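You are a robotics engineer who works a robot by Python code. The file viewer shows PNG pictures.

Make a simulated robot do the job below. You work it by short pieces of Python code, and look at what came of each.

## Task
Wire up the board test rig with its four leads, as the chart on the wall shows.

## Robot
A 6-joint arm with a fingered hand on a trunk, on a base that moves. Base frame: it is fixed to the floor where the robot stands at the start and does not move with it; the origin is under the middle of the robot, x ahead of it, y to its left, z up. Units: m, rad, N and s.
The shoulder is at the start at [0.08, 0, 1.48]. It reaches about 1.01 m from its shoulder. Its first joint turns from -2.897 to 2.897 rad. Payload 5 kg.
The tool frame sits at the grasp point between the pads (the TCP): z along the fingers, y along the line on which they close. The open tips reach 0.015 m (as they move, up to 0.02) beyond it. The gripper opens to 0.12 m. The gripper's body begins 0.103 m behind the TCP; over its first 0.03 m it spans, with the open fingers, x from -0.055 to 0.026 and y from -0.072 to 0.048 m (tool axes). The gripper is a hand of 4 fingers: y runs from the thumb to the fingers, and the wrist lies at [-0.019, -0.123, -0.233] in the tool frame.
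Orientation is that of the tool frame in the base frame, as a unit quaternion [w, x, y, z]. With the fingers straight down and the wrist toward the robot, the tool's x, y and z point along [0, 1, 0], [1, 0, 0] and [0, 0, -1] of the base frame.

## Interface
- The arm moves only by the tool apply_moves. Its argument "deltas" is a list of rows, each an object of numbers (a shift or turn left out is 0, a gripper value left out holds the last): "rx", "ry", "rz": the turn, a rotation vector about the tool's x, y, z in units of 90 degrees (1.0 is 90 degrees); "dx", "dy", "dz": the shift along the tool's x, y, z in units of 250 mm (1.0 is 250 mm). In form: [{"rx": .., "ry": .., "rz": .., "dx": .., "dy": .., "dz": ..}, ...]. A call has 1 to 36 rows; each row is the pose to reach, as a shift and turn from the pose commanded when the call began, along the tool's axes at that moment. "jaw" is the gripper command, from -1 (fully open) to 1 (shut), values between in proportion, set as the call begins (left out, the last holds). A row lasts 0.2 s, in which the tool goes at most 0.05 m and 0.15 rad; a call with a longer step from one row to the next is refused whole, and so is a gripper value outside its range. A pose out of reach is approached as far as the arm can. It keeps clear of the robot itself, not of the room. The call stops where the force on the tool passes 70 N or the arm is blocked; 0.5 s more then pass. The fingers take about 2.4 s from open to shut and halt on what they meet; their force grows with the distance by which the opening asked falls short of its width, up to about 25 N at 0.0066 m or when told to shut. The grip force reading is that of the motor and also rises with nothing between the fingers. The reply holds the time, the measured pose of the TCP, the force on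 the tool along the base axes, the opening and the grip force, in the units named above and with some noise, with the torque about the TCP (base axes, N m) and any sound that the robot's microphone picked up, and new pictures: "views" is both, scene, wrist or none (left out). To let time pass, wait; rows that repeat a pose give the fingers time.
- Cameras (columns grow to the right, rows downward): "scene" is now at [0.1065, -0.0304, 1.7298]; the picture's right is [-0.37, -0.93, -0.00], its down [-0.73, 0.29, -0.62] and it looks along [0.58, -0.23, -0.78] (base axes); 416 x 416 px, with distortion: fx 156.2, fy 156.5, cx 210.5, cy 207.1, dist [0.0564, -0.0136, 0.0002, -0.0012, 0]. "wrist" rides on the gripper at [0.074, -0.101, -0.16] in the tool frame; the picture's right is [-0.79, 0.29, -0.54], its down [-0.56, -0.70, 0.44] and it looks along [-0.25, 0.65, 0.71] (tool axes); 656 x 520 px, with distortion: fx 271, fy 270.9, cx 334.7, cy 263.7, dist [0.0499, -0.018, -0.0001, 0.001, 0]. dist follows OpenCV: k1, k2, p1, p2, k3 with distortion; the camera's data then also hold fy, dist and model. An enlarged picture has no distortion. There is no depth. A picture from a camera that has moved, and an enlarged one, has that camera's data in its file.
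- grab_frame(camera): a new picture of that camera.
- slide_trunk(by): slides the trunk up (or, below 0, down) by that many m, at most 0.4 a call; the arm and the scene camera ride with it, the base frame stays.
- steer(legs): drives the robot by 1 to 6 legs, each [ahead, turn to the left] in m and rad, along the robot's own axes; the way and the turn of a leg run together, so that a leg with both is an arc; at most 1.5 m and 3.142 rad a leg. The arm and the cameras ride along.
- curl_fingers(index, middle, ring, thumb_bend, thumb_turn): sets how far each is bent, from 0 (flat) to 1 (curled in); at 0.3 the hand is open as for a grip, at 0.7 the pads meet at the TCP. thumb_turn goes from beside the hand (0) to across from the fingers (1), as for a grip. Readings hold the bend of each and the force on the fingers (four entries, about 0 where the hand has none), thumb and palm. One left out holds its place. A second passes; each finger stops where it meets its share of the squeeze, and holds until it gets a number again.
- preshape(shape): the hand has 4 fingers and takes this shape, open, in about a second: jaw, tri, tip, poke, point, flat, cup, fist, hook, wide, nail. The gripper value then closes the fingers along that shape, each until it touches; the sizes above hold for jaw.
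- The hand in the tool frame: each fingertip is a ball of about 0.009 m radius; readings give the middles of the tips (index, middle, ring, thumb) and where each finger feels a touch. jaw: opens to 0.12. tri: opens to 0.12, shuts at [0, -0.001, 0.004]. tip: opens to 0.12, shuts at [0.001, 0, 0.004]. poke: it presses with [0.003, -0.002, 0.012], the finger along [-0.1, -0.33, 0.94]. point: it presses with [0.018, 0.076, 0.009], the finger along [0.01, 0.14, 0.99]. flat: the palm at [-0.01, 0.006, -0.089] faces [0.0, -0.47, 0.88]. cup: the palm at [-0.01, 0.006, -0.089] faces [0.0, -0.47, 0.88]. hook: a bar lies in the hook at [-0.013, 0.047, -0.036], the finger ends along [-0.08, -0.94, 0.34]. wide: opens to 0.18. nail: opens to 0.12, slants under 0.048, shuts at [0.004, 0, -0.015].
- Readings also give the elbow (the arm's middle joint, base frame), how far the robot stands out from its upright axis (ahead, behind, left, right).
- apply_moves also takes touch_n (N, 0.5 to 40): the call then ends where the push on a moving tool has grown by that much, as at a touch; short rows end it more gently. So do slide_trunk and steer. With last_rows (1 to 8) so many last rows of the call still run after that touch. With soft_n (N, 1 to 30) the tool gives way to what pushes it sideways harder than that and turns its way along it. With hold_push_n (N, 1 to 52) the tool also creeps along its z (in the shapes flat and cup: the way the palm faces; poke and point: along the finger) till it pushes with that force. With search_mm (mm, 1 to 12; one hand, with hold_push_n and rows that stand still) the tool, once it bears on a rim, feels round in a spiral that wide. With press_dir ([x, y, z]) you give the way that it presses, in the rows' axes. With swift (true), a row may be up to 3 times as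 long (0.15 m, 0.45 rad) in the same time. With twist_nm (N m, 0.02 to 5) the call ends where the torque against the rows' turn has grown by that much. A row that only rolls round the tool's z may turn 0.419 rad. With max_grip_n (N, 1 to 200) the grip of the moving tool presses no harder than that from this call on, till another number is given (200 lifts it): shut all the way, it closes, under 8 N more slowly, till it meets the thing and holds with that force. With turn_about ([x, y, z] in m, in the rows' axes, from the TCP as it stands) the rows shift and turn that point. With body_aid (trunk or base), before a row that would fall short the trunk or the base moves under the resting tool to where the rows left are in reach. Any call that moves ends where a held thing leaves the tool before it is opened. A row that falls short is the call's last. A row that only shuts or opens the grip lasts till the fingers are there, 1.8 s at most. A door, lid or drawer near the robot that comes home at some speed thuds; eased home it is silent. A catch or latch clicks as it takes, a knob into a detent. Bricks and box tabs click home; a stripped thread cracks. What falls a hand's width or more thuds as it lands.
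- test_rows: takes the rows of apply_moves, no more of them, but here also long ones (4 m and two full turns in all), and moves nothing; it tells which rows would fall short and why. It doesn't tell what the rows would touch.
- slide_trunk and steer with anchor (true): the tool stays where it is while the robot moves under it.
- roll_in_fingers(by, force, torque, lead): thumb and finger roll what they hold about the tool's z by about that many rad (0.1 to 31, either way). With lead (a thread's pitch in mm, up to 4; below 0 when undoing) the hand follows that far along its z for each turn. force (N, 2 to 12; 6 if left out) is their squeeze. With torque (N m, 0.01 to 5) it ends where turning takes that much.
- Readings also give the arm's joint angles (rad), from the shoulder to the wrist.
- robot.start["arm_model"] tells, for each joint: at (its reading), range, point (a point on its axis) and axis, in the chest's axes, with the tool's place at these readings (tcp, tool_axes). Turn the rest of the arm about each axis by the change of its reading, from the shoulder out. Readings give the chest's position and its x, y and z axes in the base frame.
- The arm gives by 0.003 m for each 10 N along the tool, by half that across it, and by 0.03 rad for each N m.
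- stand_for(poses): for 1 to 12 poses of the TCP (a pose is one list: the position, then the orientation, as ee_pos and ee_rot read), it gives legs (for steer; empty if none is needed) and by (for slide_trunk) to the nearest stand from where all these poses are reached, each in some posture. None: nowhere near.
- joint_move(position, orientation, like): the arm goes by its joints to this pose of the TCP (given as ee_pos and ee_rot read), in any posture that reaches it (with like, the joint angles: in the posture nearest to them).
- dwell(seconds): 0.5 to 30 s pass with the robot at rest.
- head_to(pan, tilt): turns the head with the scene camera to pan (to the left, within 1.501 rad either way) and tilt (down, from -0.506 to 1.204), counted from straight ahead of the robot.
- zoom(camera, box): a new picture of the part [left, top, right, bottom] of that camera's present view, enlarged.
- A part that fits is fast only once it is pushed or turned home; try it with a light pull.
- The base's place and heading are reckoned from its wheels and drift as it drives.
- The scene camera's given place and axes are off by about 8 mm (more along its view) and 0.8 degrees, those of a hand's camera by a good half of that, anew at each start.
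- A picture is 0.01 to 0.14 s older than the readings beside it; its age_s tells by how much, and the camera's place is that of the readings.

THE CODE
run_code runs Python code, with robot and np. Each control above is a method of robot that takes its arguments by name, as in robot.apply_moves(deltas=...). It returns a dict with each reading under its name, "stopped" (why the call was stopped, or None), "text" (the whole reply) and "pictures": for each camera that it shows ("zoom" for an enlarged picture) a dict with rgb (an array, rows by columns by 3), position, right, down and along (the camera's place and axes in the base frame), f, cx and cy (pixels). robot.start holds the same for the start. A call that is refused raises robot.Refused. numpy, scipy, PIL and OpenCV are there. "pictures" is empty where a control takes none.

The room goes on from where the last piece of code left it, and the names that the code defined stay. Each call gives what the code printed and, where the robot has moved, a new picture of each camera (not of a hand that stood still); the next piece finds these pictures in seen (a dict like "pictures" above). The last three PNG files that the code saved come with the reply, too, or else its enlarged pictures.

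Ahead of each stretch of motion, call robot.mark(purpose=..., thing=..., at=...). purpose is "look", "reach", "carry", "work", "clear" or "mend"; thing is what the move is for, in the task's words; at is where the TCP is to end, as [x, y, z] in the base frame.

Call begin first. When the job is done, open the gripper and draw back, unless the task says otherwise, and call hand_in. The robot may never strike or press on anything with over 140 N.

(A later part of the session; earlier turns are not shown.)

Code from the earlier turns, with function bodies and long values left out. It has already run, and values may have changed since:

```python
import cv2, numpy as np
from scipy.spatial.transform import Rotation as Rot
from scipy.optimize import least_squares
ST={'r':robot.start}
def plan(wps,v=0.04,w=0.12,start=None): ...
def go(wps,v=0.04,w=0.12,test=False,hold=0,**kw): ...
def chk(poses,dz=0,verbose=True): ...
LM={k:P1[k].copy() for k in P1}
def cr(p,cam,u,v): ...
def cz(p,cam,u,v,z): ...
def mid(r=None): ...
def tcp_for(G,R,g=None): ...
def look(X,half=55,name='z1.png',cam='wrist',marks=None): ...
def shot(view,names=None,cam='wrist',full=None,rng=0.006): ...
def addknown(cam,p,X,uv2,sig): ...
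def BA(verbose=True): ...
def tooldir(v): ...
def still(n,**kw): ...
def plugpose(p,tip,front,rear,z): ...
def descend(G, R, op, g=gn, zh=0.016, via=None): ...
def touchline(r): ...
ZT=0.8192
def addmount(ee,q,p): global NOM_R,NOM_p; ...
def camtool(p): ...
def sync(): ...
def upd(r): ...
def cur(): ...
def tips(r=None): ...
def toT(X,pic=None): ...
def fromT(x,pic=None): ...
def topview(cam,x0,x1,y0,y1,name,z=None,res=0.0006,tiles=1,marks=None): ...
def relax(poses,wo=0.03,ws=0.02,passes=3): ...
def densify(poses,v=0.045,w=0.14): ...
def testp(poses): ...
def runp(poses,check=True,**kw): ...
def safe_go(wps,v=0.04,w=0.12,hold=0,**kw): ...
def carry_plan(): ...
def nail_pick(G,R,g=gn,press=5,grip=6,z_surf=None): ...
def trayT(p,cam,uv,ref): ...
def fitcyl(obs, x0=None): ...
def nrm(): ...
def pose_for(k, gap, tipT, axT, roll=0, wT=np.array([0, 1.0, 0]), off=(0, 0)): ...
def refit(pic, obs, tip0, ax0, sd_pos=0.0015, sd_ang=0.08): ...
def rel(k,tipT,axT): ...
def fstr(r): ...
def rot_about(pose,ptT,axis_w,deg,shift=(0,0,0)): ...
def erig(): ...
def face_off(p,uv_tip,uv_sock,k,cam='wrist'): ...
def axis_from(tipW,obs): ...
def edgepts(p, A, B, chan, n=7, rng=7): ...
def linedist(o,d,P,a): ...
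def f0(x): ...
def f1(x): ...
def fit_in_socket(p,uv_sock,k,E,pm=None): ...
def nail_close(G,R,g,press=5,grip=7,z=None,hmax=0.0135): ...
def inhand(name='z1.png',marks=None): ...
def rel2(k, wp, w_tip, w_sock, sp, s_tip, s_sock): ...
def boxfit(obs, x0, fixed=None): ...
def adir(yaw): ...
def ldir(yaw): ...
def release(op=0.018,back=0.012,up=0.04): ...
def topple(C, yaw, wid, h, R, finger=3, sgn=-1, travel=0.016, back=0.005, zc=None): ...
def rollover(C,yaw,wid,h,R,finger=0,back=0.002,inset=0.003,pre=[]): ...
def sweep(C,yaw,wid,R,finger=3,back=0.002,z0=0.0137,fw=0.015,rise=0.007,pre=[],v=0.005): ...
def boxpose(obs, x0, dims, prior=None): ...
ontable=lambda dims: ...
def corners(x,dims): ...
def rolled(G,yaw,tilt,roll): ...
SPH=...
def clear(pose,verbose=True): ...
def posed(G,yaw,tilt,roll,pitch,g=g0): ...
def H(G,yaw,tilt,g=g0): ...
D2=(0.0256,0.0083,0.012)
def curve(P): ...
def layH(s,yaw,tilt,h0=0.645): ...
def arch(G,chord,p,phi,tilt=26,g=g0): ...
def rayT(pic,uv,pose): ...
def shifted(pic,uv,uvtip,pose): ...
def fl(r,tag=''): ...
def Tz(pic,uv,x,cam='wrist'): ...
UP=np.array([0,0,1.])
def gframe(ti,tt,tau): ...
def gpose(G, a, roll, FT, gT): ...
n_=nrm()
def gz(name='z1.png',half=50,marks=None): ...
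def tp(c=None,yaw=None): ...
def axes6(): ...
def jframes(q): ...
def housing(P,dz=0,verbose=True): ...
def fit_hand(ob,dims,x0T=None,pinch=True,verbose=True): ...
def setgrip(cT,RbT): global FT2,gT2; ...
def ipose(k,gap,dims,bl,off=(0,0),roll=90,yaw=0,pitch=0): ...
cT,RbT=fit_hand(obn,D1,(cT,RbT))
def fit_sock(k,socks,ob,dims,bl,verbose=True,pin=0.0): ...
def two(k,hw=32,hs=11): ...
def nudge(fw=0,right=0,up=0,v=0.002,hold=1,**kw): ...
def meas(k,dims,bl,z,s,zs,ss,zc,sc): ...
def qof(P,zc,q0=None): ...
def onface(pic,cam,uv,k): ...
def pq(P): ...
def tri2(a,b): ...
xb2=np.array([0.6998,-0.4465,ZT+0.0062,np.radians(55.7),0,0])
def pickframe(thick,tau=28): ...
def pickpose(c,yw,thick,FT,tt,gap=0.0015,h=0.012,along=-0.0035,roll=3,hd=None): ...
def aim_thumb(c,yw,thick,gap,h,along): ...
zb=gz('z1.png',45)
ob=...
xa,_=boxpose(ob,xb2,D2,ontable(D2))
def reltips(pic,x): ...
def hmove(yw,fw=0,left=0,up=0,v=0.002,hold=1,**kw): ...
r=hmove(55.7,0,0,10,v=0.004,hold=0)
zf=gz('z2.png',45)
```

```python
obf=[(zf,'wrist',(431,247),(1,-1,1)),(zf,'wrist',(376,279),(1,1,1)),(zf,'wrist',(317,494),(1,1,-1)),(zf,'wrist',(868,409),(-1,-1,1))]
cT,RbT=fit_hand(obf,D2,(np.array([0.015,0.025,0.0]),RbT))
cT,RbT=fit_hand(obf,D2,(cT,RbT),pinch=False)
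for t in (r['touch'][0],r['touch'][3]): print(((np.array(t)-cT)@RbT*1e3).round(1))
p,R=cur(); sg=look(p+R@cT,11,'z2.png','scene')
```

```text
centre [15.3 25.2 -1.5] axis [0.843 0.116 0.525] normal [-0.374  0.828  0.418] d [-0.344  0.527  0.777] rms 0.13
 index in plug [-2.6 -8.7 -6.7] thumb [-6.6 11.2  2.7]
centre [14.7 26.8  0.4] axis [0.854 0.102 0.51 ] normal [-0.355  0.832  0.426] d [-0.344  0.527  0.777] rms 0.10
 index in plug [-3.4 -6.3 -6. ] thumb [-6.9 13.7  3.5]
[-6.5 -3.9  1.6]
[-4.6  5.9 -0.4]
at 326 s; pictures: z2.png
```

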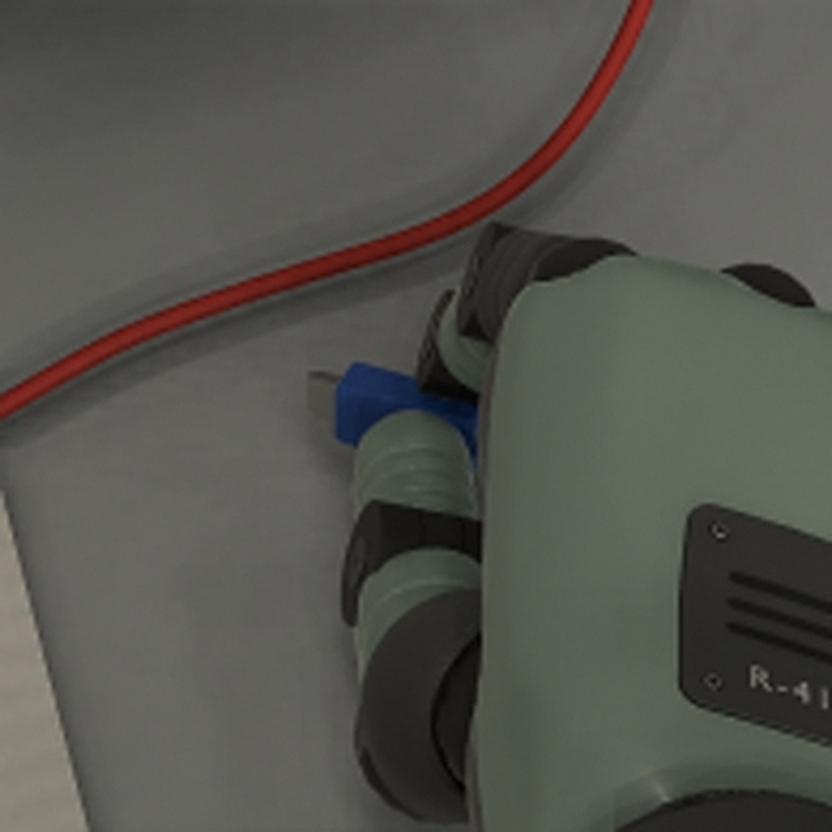

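```python
r=still(1,max_grip_n=30)
r=robot.curl_fingers(index=0.65,thumb_bend=0.86); fl(r,'tight'); print(r['contact_force'],r.get('touch'))
zg=gz('z1.png',45)
```

```text
tight fingers [0.52, 0.93, 0.95, 0.85, 0.97] 0.0085 [[7.9, 34.5, 6.9], [-12.3, -4.1, -56.1], [-33.0, -8.3, -65.5], [17.3, 21.5, -11.1]] [11.0, 0.0, 0.0, 0.1, 9.8, 0.1] 9.9
[-0.2, 0.6, 0.0] [[0.0112, 0.0358, -0.0079], None, None, [0.0141, 0.0289, -0.0074]]
at 328 s; pictures: scene, wrist, z1.png
```

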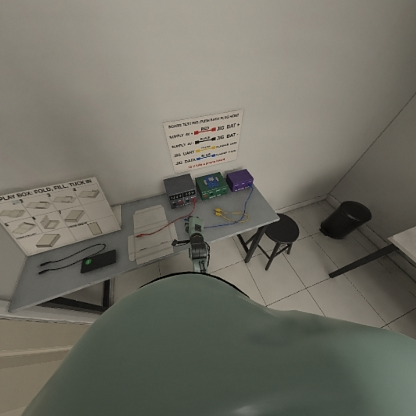

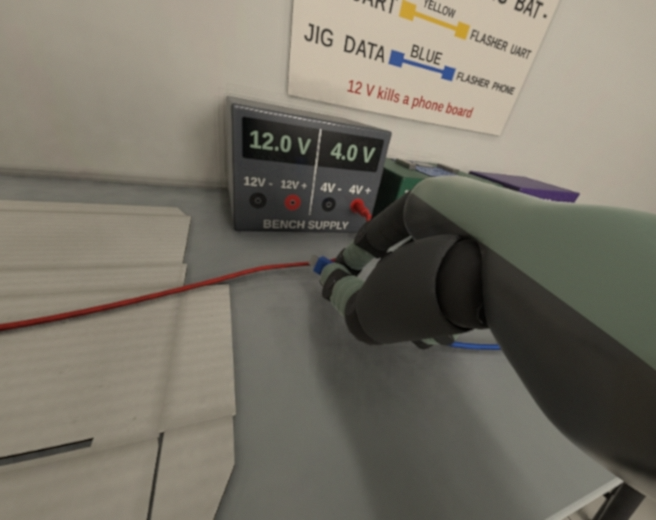

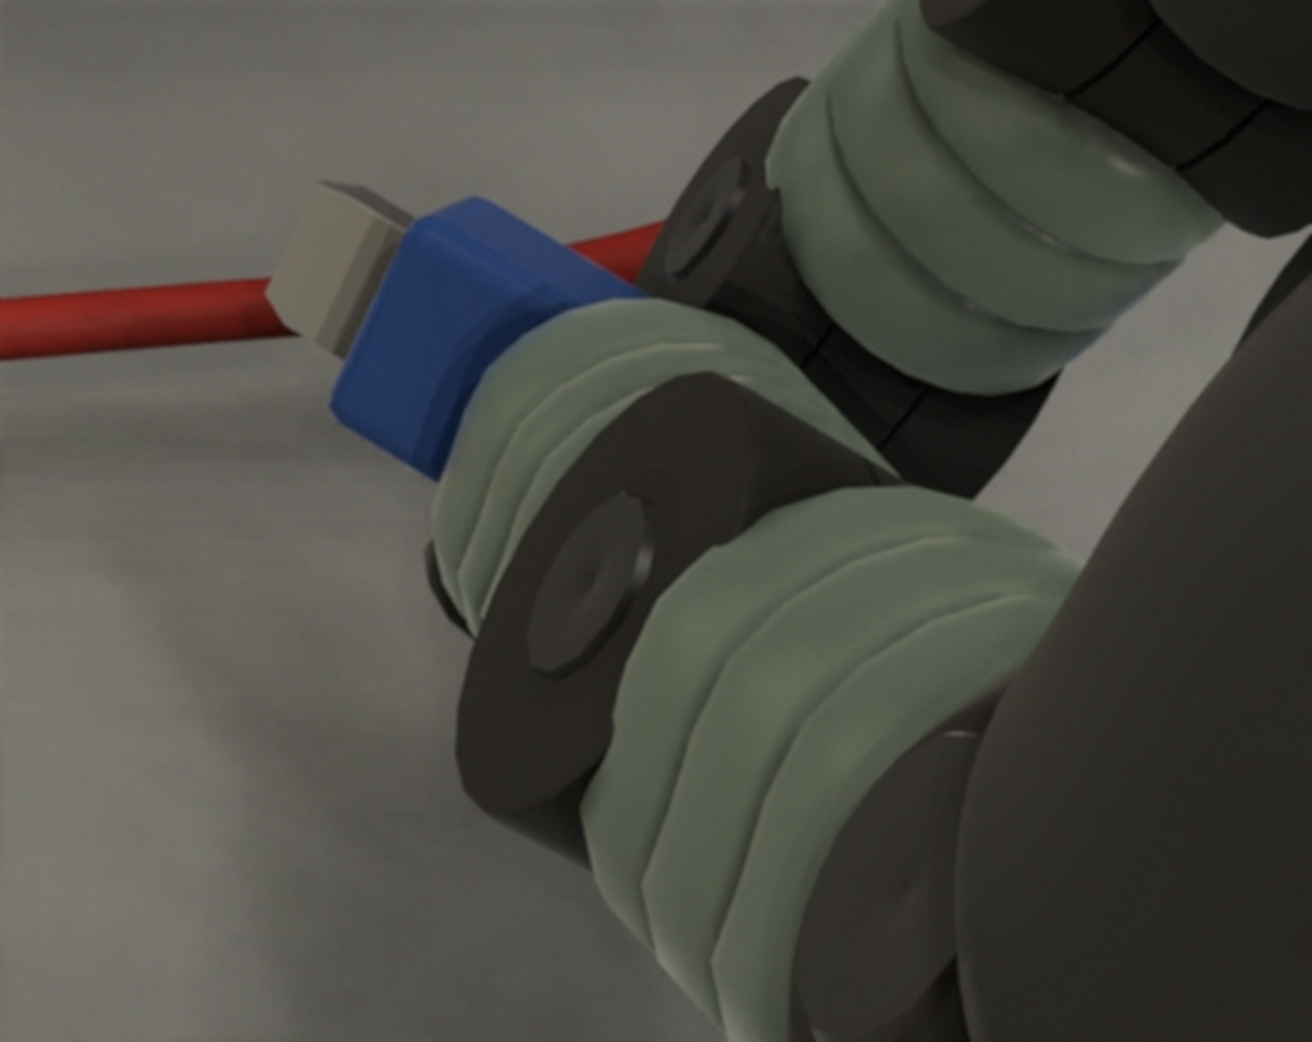

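```python
def _resid(c,Rb,rays,dims):
    o=[]
    for cc,d,sg,w in rays:
        sg=np.array(sg,float)
        if np.abs(sg).max()>0.5 and (sg==0).any():      # a point on an edge
            k=int(np.argmin(np.abs(sg))); X=c+Rb@(sg*np.array(dims)/2); nn=np.cross(d,Rb[:,k]); nn/=np.linalg.norm(nn)
            o+=[(X-cc)@nn*1e3*w,0,0]
        else:
            loc=sg*np.array(dims)/2 if np.abs(sg).max()>0.5 else sg
            e=c+Rb@loc-cc; o+=list((e-d*(e@d))*1e3*w)
    return o
def fit_hand(ob,dims,x0T,pinch=True,verbose=True):
    r=ST['r']; t=r.get('touch'); f=np.array(r['fingertips'])
    mid=(np.array(t[0])+np.array(t[3]))/2 if t and t[0] and t[3] else (f[0]+f[3])/2
    rays=[]
    for pic,cam,uv,sg in ob:
        c,dv=cr(pic,cam,*uv); cT=toT(c,pic); dT=toT(c+dv*0.2,pic)-cT; dT/=np.linalg.norm(dT); rays.append((cT,dT,sg,1.0))
    def res(x):
        Rb=Rot.from_rotvec(x[3:]).as_matrix()@x0T[1]; o=_resid(x[:3],Rb,rays,dims)
        o.append(((x[:3]-mid)@Rb[:,1])*1e3*(0.3 if pinch else 0.01)); return np.array(o)
    s=least_squares(res,np.r_[x0T[0],0,0,0],x_scale=[1e-3]*3+[0.05]*3)
    Rb=Rot.from_rotvec(s.x[3:]).as_matrix()@x0T[1]; c=s.x[:3]
    if verbose:
        print('centre',(c*1e3).round(1),'axis',Rb[:,0].round(3),'normal',(-Rb[:,1]).round(3),'rms %.2f'%np.sqrt(np.mean(s.fun**2)))
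        print(' index',((f[0]-c)@Rb*1e3).round(1),'thumb',((f[3]-c)@Rb*1e3).round(1),'touch',[((np.array(q)-c)@Rb*1e3).round(1).tolist() for q in (t or []) if q])
    return c,Rb
def fit_sock(k,socks,ob,dims,bl,verbose=True):
    sh={}
    for pic,cam,uv in socks:
        c,d=cr(pic,cam,*uv); e=LM[k]-c; sh[id(pic)]=e-d*(e@d)
        if verbose: print(cam,'shift',(sh[id(pic)]*1e3).round(1),end=' ')
    p,R=cur(); c0=p+R@gT2; Rb0=R@np.c_[FT2[:,0],-FT2[:,1],-FT2[:,2]]
    rays=[]
    for pic,cam,uv,sg in ob:
        c,d=cr(pic,cam,*uv); rays.append((c+sh[id(pic)],d,sg,1.0 if cam=='wrist' else 0.45))
    def res(x):
        Rb=Rot.from_rotvec(x[3:]).as_matrix()@Rb0
        return np.array(_resid(x[:3],Rb,rays,dims)+list((x[:3]-c0)*1e3*0.02)+list(x[3:]*0.3))
    s=least_squares(res,np.r_[c0,0,0,0],x_scale=[1e-3]*3+[0.05]*3)
    Rb=Rot.from_rotvec(s.x[3:]).as_matrix()@Rb0; c=s.x[:3]
    a=Rb[:,0]; rt=np.cross(n_,UP); tip=c+a*(dims[0]/2+bl); e=tip-LM[k]
    out=dict(gap=-e@n_*1e3,right=e@rt*1e3,up=e[2]*1e3,yaw=-np.degrees(np.arcsin(a@rt)),pitch=np.degrees(np.arcsin(a[2])),roll=np.degrees(np.arcsin(Rb[:,1]@rt)))
    if verbose:
        print('\n',{k_:round(float(v),1) for k_,v in out.items()},'rms %.2f'%np.sqrt(np.mean(s.fun**2)))
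        print(' res',[round(float(np.linalg.norm(s.fun[3*i:3*i+3])),2) for i in range(len(rays))])
    return (c-p)@R, R.T@Rb, out
obg=[(zg,'wrist',(479,193),(1,-1,1)),(zg,'wrist',(415,223),(1,1,1)),(zg,'wrist',(327,410),(1,1,-1)),(zg,'wrist',(642,293),(0,-1,1)),(zg,'wrist',(436,483),(0,1,-1)),(zg,'wrist',(560,312),(0,1,1))]
cT,RbT=fit_hand(obg,D2,(cT,RbT))
setgrip(cT,RbT)
SPH['iDIP']=((0.008,0.043,-0.007),0.0115); SPH['tIP']=((0.014,-0.003,-0.031),0.013)
for gap in (0.016,-0.0063,-0.014):
    P=ipose('DATA',gap,D2,0.0063); clear(P); chk([P]); print(' cam before face',(LM['DATA']-(P[0]+P[1]@np.array(SPH['cam'][0])))@n_)
```

```text
centre [17.3 31.9 -1.4] axis [0.891 0.254 0.377] normal [-0.392  0.849  0.354] rms 0.03
 index [-4.6 -8.8 -8. ] thumb [-6.3 12.3  3.5] touch [[-6.9, -3.4, 6.0], [-5.9, 3.4, 3.0]]
table iPIP 15  box iTip 31 n 1 worst 0.0 min [ 0.76  0.71  0.93  0.65 -1.56  1.  ] max [ 0.76  0.71  0.93  0.65 -1.56  1.  ] end [ 0.76  0.71  0.93  0.65 -1.56  1.  ]
 cam before face 0.07819097478670196
table iPIP 15  box iTip 9 n 1 worst 0.0 min [ 0.74  0.78  0.81  0.65 -1.5   0.99] max [ 0.74  0.78  0.81  0.65 -1.5   0.99] end [ 0.74  0.78  0.81  0.65 -1.5   0.99]
 cam before face 0.05589097478670199
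table iPIP 15  box iTip 1 n 1 worst 0.0 min [ 0.73  0.81  0.76  0.65 -1.48  0.98] max [ 0.73  0.81  0.76  0.65 -1.48  0.98] end [ 0.73  0.81  0.76  0.65 -1.48  0.98]
 cam before face 0.048190974786701986
at 328 s; pictures: none, as the robot has not moved
```

```python
p,R=cur(); Gc=p+R@gT2; a_now=R@FT2[:,0]; d_now=R@FT2[:,1]
print(a_now,d_now)
Pso=ipose('DATA',0.014,D2,0.0063,off=(0,0.002)); Gs=Pso[0]+Pso[1]@gT2
car=[gpose(Gc+np.array([0.002,-0.02,0.04]),adir(42),12,FT2,gT2),gpose([0.725,-0.60,0.895],adir(18),55,FT2,gT2),gpose(Gs+np.array([-0.02,0.012,0.015]),adir(0),85,FT2,gT2),Pso]
pc=plan(car,v=0.03,w=0.11); print(len(pc)); chk(pc); print(testp(pc))
for P in pc[::2]:
    clear(P); print('cam',(P[0]+P[1]@np.array(SPH['cam'][0])).round(3))
```

```text
[0.7579 0.6233 0.1927] [ 0.6522 -0.7309 -0.201 ]
18
n 18 worst 0.0 min [ 0.26 -0.2   0.93  0.06 -1.73  0.35] max [ 0.76  0.72  2.11  0.65 -0.76  1.01] end [ 0.76  0.72  0.93  0.65 -1.56  1.01]
every row is in reach
table iTip 22  box iDIP 118 cam [ 0.55  -0.365  0.978]
table iTip 53  box iPIP 113 cam [ 0.569 -0.385  1.025]
table iTip 59  box iPIP 108 cam [ 0.594 -0.429  1.058]
table iTip 60  box iPIP 103 cam [ 0.623 -0.479  1.082]
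table iTip 58  box iPIP 98 cam [ 0.652 -0.535  1.097]
table iTip 54  box iPIP 91 cam [ 0.677 -0.596  1.102]
table iTip 48  box iPIP 80 cam [ 0.693 -0.663  1.097]
table iDIP 39  box iDIP 62 cam [ 0.713 -0.729  1.083]
table iDIP 23  box iTip 37 cam [ 0.734 -0.78   1.058]
at 328 s; pictures: scene, wrist
```

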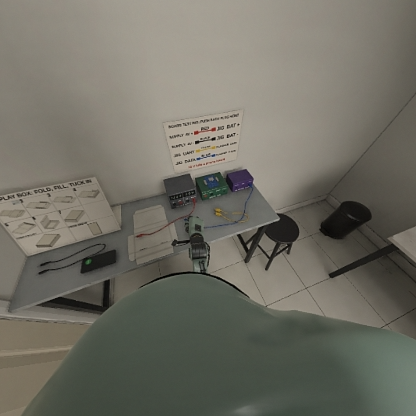

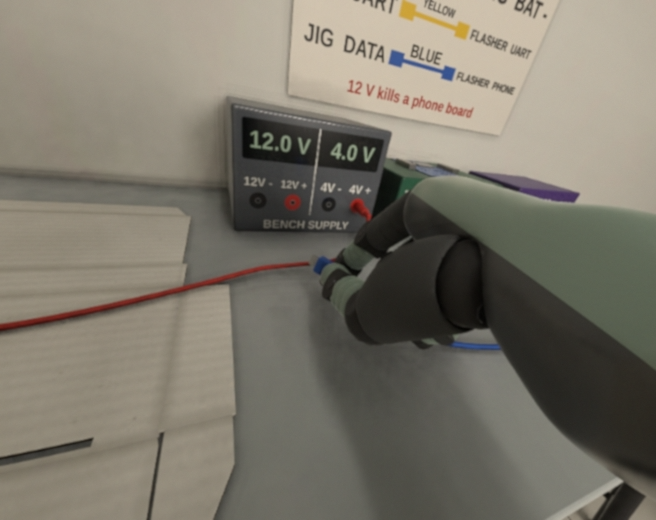

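```python
r=runp(pc+[pc[-1]]); fl(r,'standoff'); print(r['stopped'],r['contact_force'],r.get('touch'))
p,R=cur(); Xm=(p+R@gT2+LM['DATA'])/2
zo=look(Xm,42,'z1.png','wrist',[LM['DATA']])
so=look(Xm,11,'z2.png','scene',[LM['DATA']])
topview('scene',0.48,0.90,-1.0,-0.40,'a_top.png')
```

```text
standoff fingers [0.52, 0.93, 0.95, 0.86, 0.97] 0.0088 [[7.9, 34.5, 6.9], [-12.3, -4.1, -56.1], [-33.0, -8.3, -65.5], [17.4, 21.1, -11.1]] [10.5, 0.0, 0.0, 0.0, 9.4, 0.0] 10.1
None [-0.3, -0.2, -0.6] [[0.01, 0.036, -0.0073], None, None, [0.0141, 0.0277, -0.0084]]
at 332 s; pictures: scene, wrist, z1.png, z2.png, a_top.png
```

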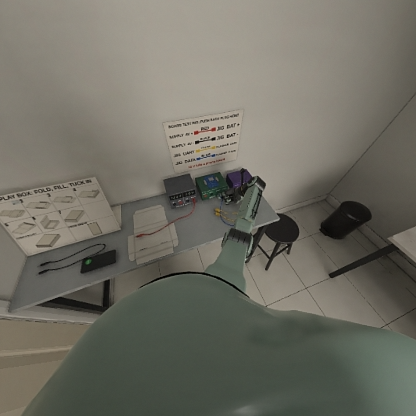

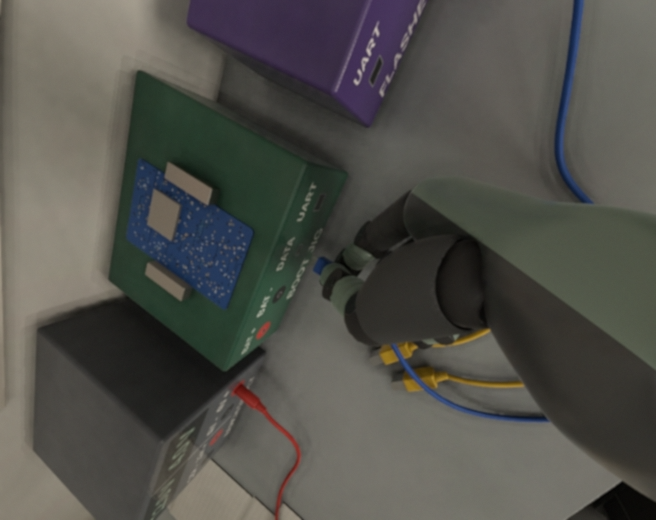

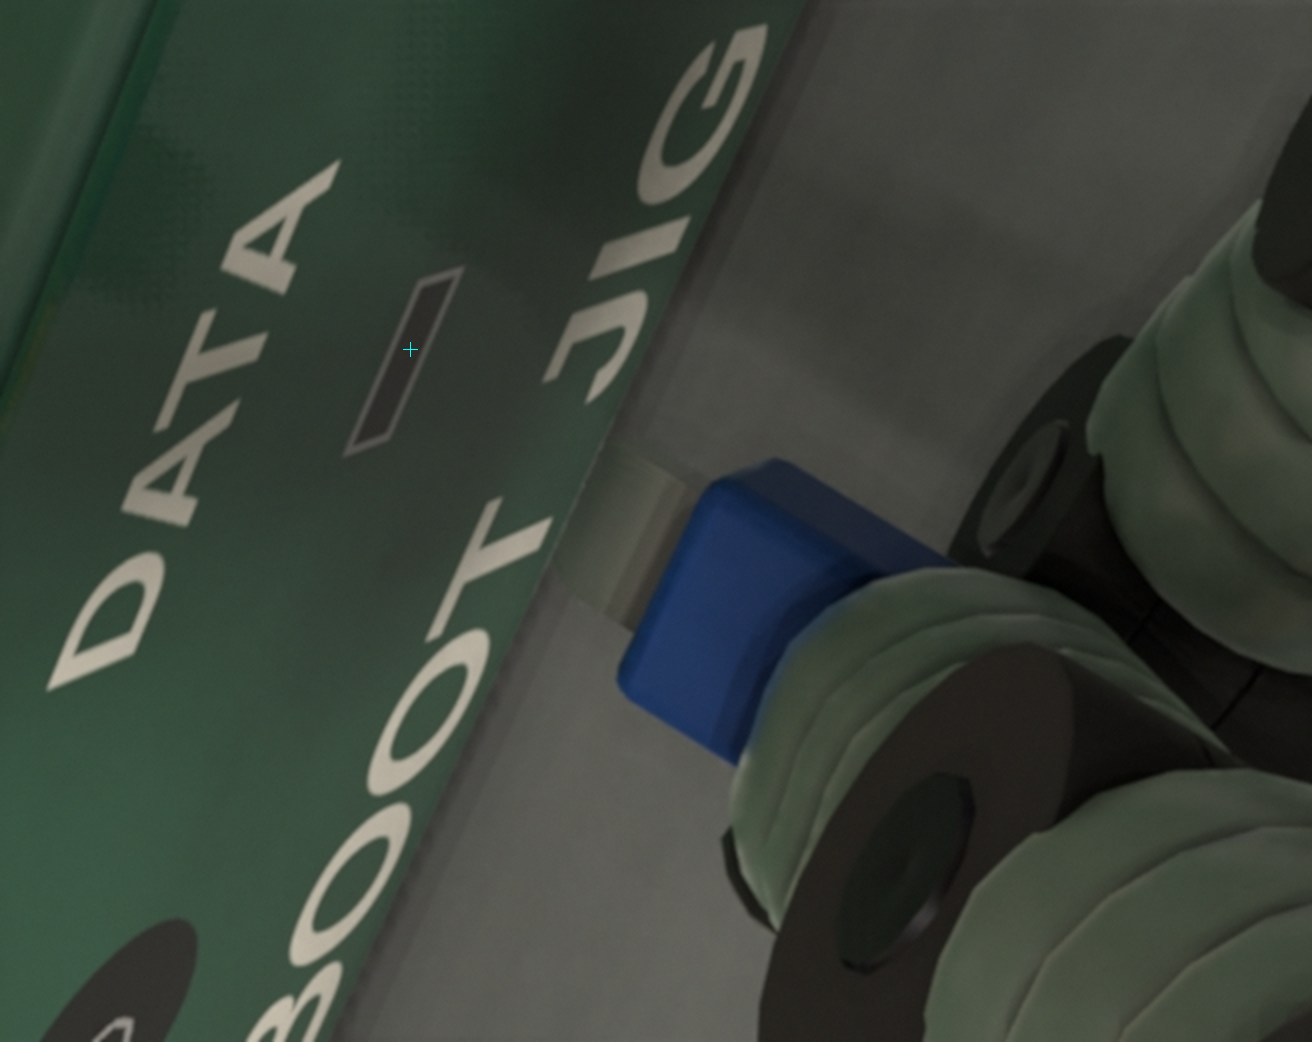

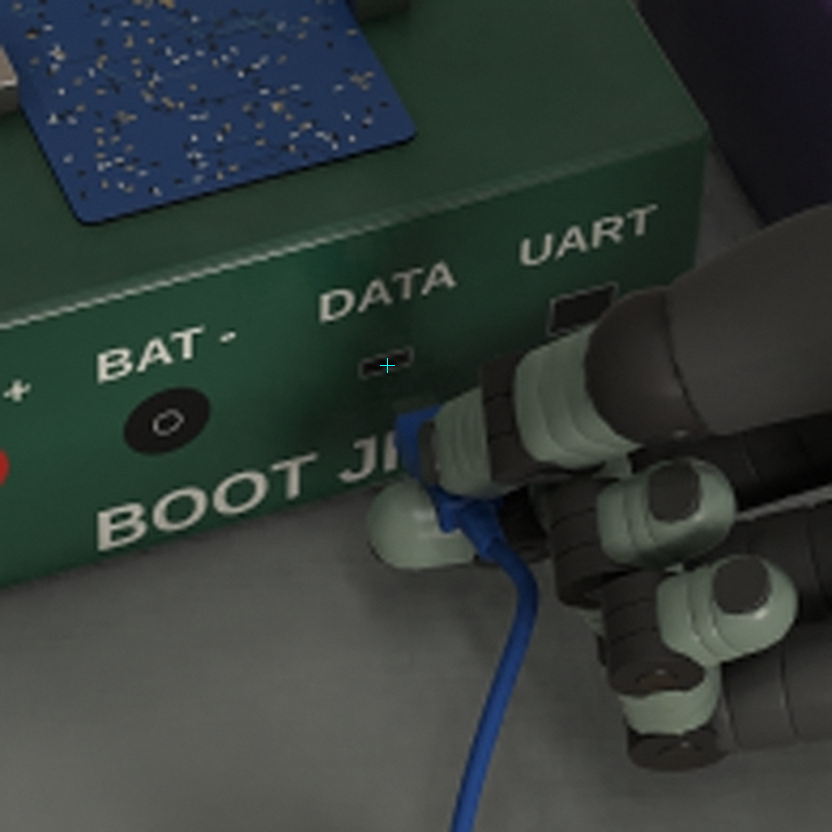

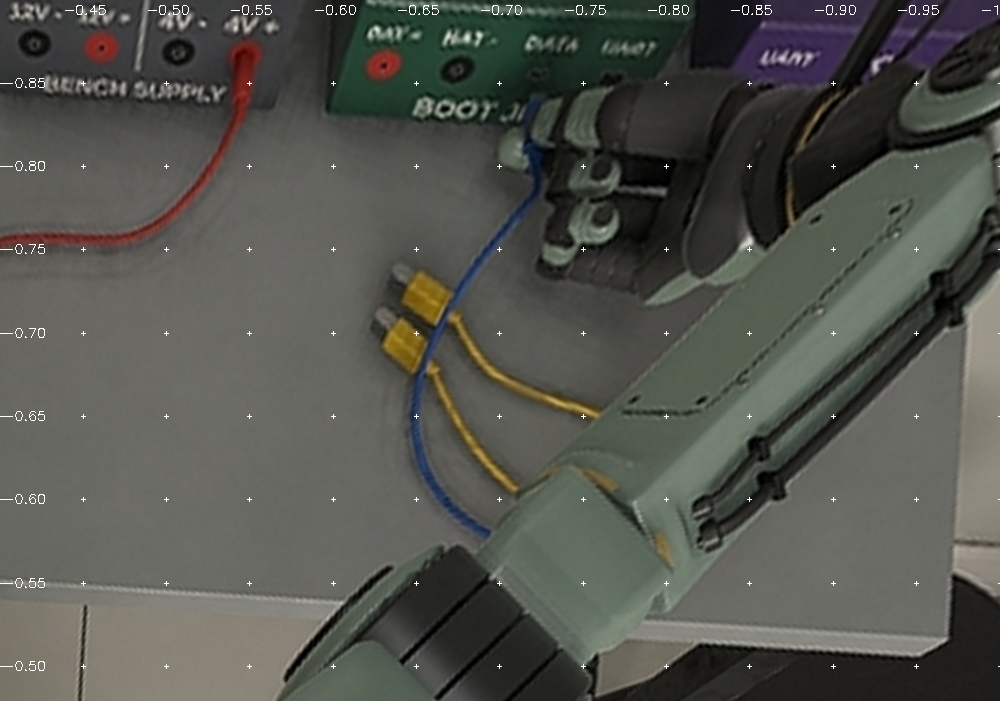

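```python
socks=[(zo,'wrist',(403.5,361.5)),(so,'scene',(386.5,363.5))]
obo=[(zo,'wrist',(776,454),(1,-1,1)),(zo,'wrist',(712,481),(1,1,1)),(zo,'wrist',(612,686),(1,1,-1)),(zo,'wrist',(955,564),(0,-1,1)),(zo,'wrist',(737,769),(0,1,-1)),
 (so,'scene',(396,415),(1,1,-1)),(so,'scene',(443,534),(-1,-1,-1)),(so,'scene',(436,405),(1,1,0)),(so,'scene',(492,551),(-0.0228,0,0))]
c2_,R2_,o=fit_sock('DATA',socks,obo,D2,0.0063)
print((c2_*1e3).round(1),R2_[:,0].round(3),(-R2_[:,1]).round(3))
fit_hand(obo[:5],D2,(cT,RbT))
```

```text
wrist shift [ 0.  -0.7 -0.3] scene shift [-0.3  0.  -0.2] 
 {'gap': 13.6, 'right': 0.2, 'up': 2.9, 'yaw': -0.4, 'pitch': -0.3, 'roll': 1.6} rms 0.06
 res [0.08, 0.12, 0.15, 0.11, 0.06, 0.16, 0.2, 0.05, 0.09]
[17.7 32.3 -1.6] [0.89  0.263 0.372] [-0.403  0.835  0.375]
centre [17.6 31.4 -1.6] axis [0.898 0.244 0.367] normal [-0.387  0.834  0.392] rms 0.03
 index [-4.8 -9.7 -7.7] thumb [-6.2 12.3  2.8] touch [[-7.8, -4.5, 5.4], [-6.5, 4.4, 3.1]]
at 332 s; pictures: none, as the robot has not moved
```

```python
setgrip(c2_,R2_)
P3=ipose('DATA',0.0025,D2,0.0063)
pc=plan([P3],v=0.006,w=0.04); chk(pc)
r=runp(pc+[pc[-1]]); fl(r,'pre'); print(r['stopped'],r['contact_force'],r.get('touch'))
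zp,sp=two('DATA',28,10)
```

```text
n 4 worst 0.0 min [ 0.74  0.72  0.89  0.63 -1.56  0.99] max [ 0.76  0.74  0.92  0.65 -1.53  1.  ] end [ 0.74  0.74  0.89  0.63 -1.53  0.99]
pre fingers [0.52, 0.93, 0.95, 0.86, 0.97] 0.0088 [[7.9, 34.5, 6.9], [-12.3, -4.1, -56.1], [-33.0, -8.3, -65.5], [17.4, 21.1, -11.1]] [10.6, 0.0, 0.0, 0.1, 10.2, 0.1] 10.8
None [-0.1, -0.1, -0.3] [[0.0101, 0.036, -0.0073], None, None, [0.0142, 0.0292, -0.008]]
at 333 s; pictures: scene, wrist, z1.png, z2.png
```

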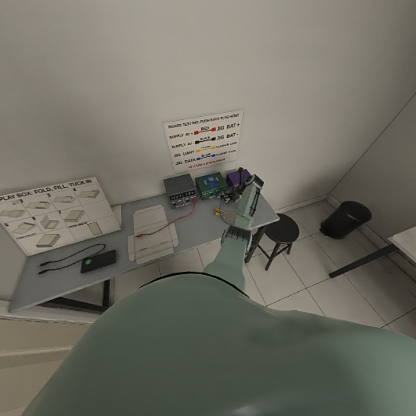

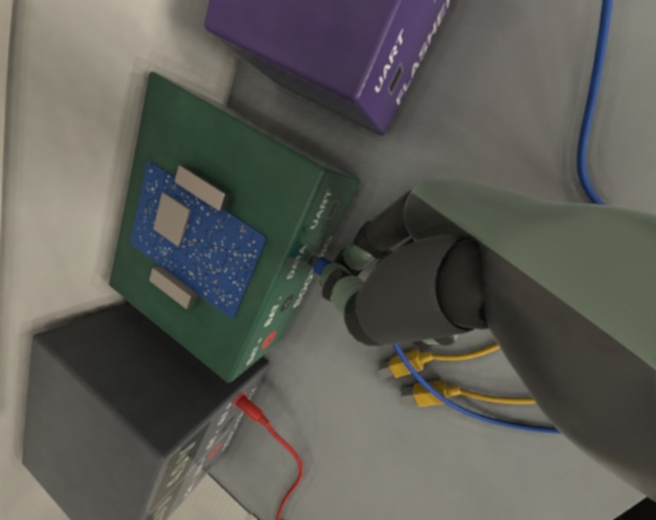

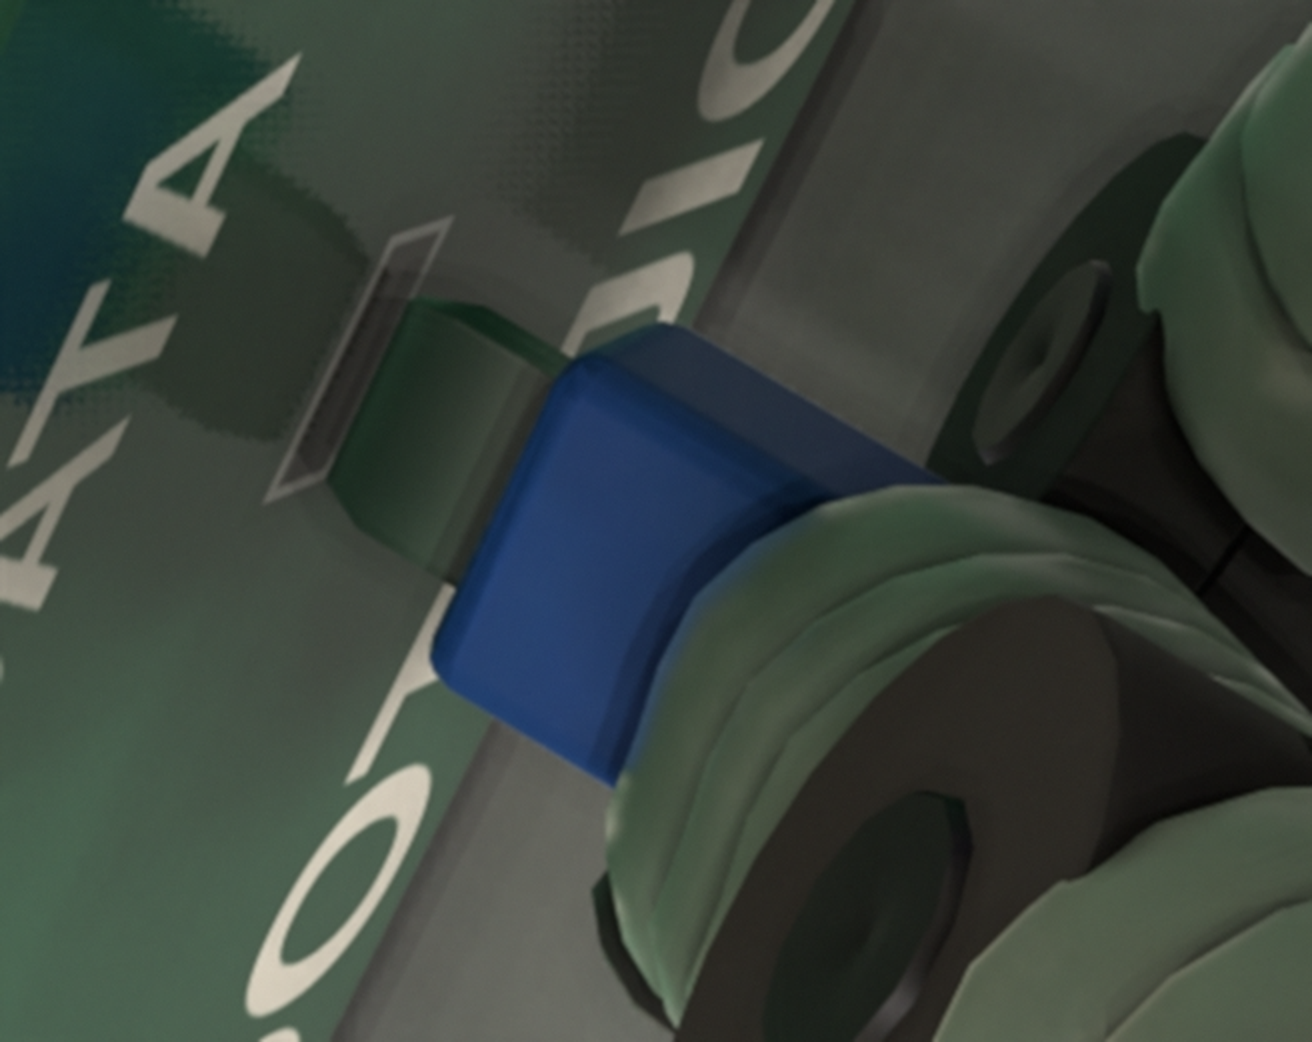

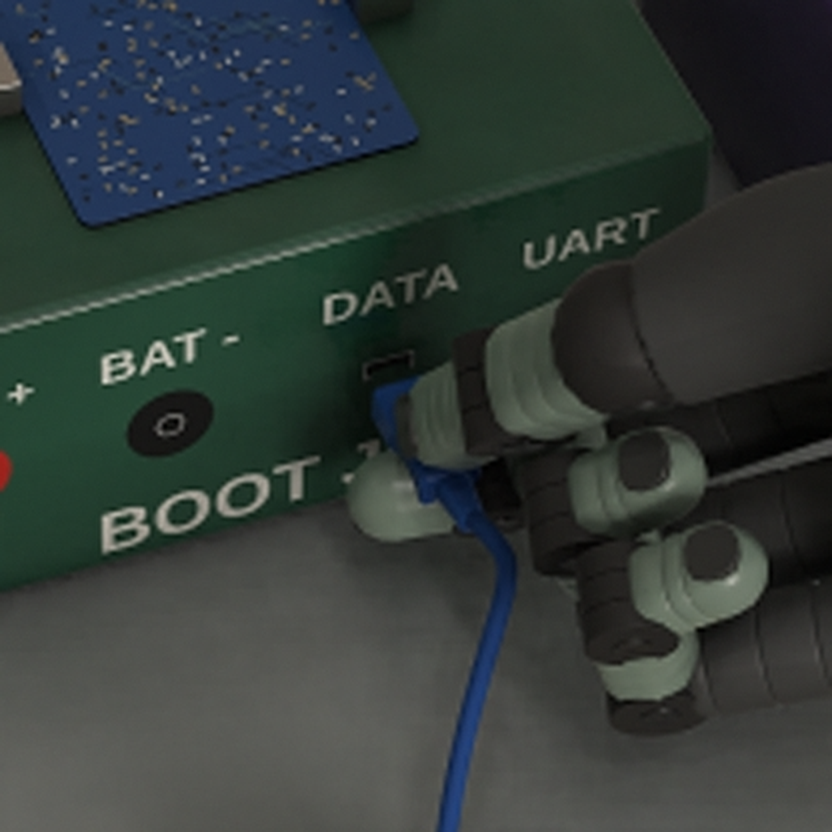

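```python
socks=[(zp,'wrist',(359,359)),(sp,'scene',(389,366.5))]
obp=[(zp,'wrist',(666,317),(1,-1,1)),(zp,'wrist',(573,358),(1,1,1)),(zp,'wrist',(425,667),(1,1,-1)),(zp,'wrist',(950,484),(0,-1,1)),(zp,'wrist',(613,788),(0,1,-1)),
 (sp,'scene',(372,387),(1,1,-1)),(sp,'scene',(420,504),(-1,-1,-1)),(sp,'scene',(414,377),(1,1,0)),(sp,'scene',(471,521),(-0.0228,0,0))]
c3_,R3_,o=fit_sock('DATA',socks,obp,D2,0.0063)
print((c3_*1e3).round(1))
if abs(o['right'])<1.2 and abs(o['up'])<1.2:
    robot.mark(purpose='work',thing='push blue small plug into JIG DATA',at=list(map(float,cur()[0]+n_*0.009)))
    r=nudge(o['gap']-0.8,-o['right'],-o['up'],v=0.0015,hold=1)
    zq,sq=two('DATA',28,10)
```

```text
wrist shift [ 1.4 -1.1  0.1] scene shift [-0.2 -0.  -0.2] 
 {'gap': 1.6, 'right': -0.4, 'up': -0.0, 'yaw': 0.6, 'pitch': 0.3, 'roll': 0.2} rms 0.11
 res [0.1, 0.13, 0.23, 0.24, 0.04, 0.26, 0.39, 0.01, 0.08]
[19.1 32.8 -1.1]
None F fw -0.0 right -0.4 up 0.3 moved [ 0.8 -0.7  0.8] [10.7, 0.0, 0.0, 0.1, 10.2, 0.0] [[7.9, 34.5, 6.9], [17.4, 21.1, -11.1]] None
at 333 s; pictures: scene, wrist, z1.png, z2.png
```

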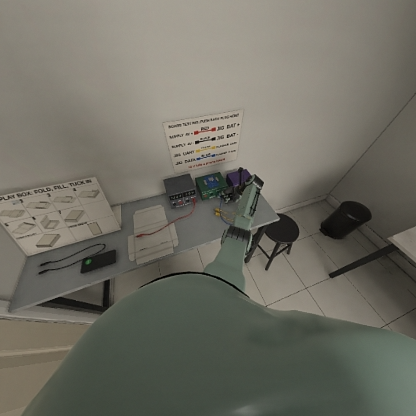

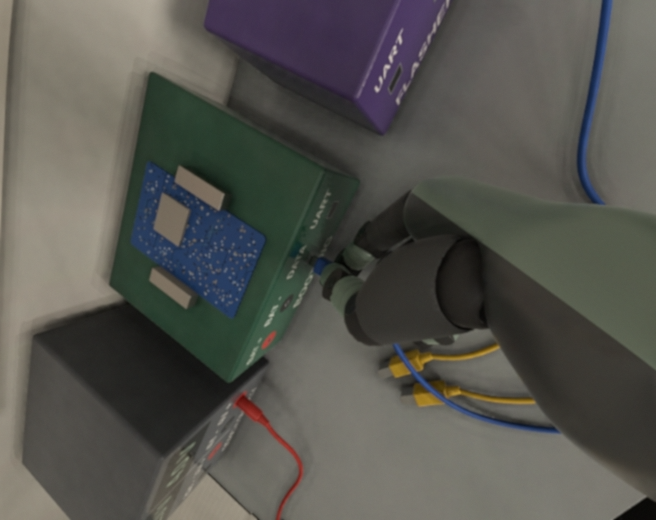

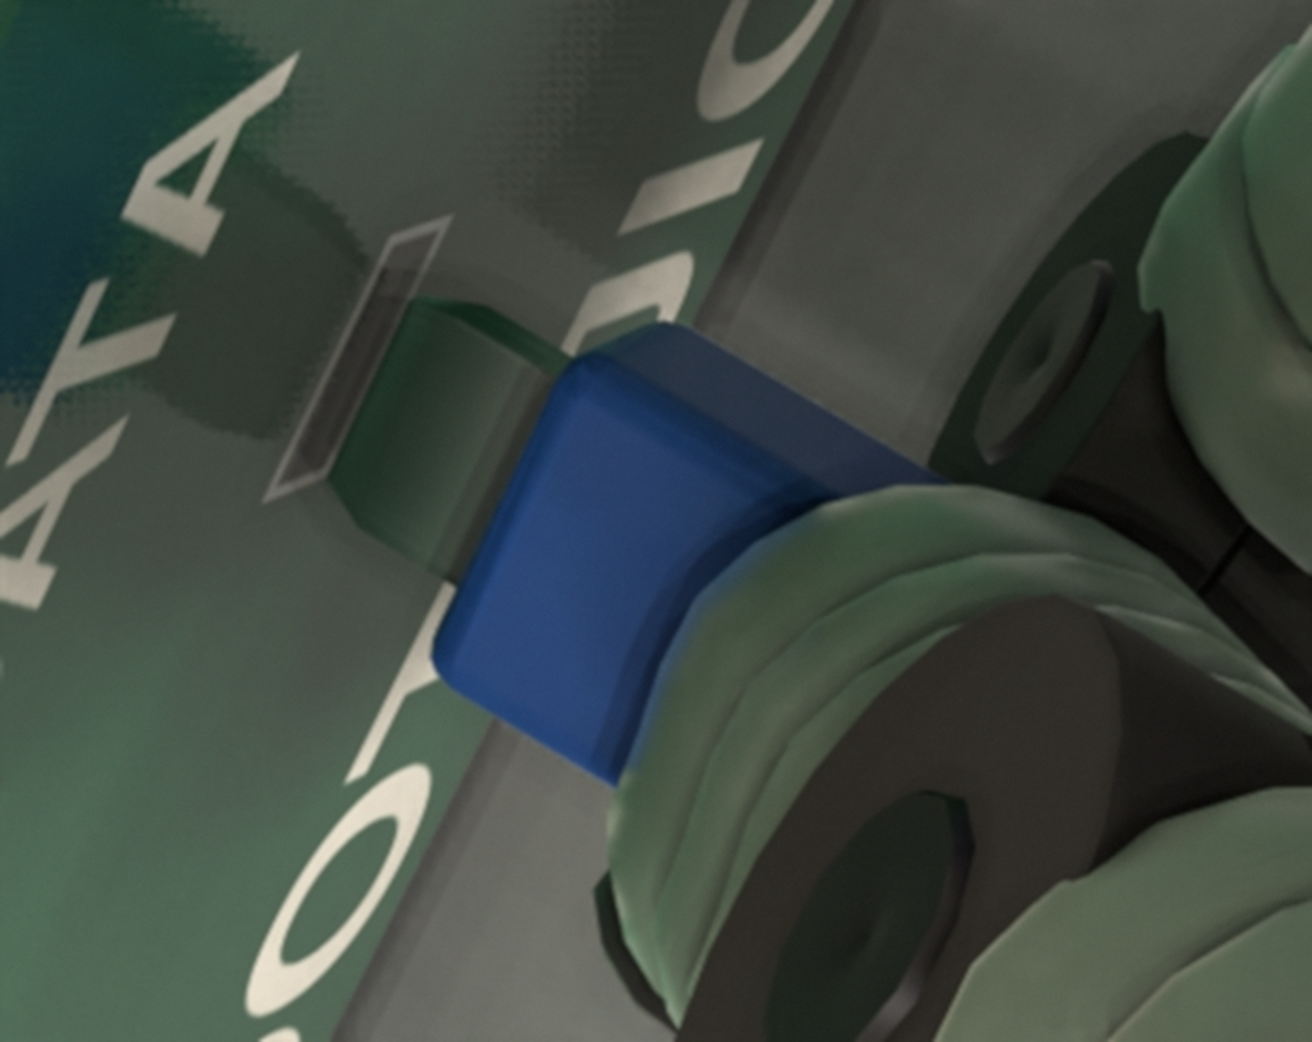

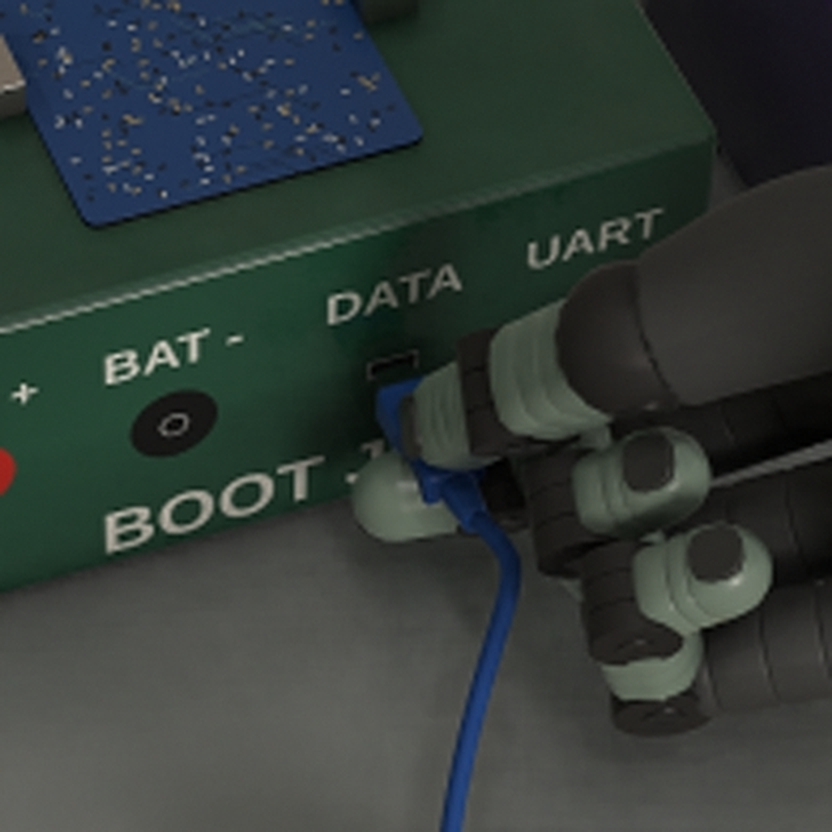

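```python
r=nudge(6.0,0,0,v=0.0012,hold=0,touch_n=3.5)
zq,sq=two('DATA',28,10)
```

```text
STOPPED stopped in row 5: the force on the tool changed by as much as was asked; the commanded pose now lies on the row's line, as far along as the tool got
stopped in row 5: the force on the tool changed by as much as was asked; the commanded pose now lies on the row's line, as far along as the tool got F fw -1.6 right -0.8 up 0.7 moved [3.1 0.2 0.3] [10.8, 0.0, 0.1, 0.0, 10.2, 0.1] [[7.9, 34.5, 6.9], [15.4, 20.9, -10.7]] None
at 335 s; pictures: scene, wrist, z1.png, z2.png
```

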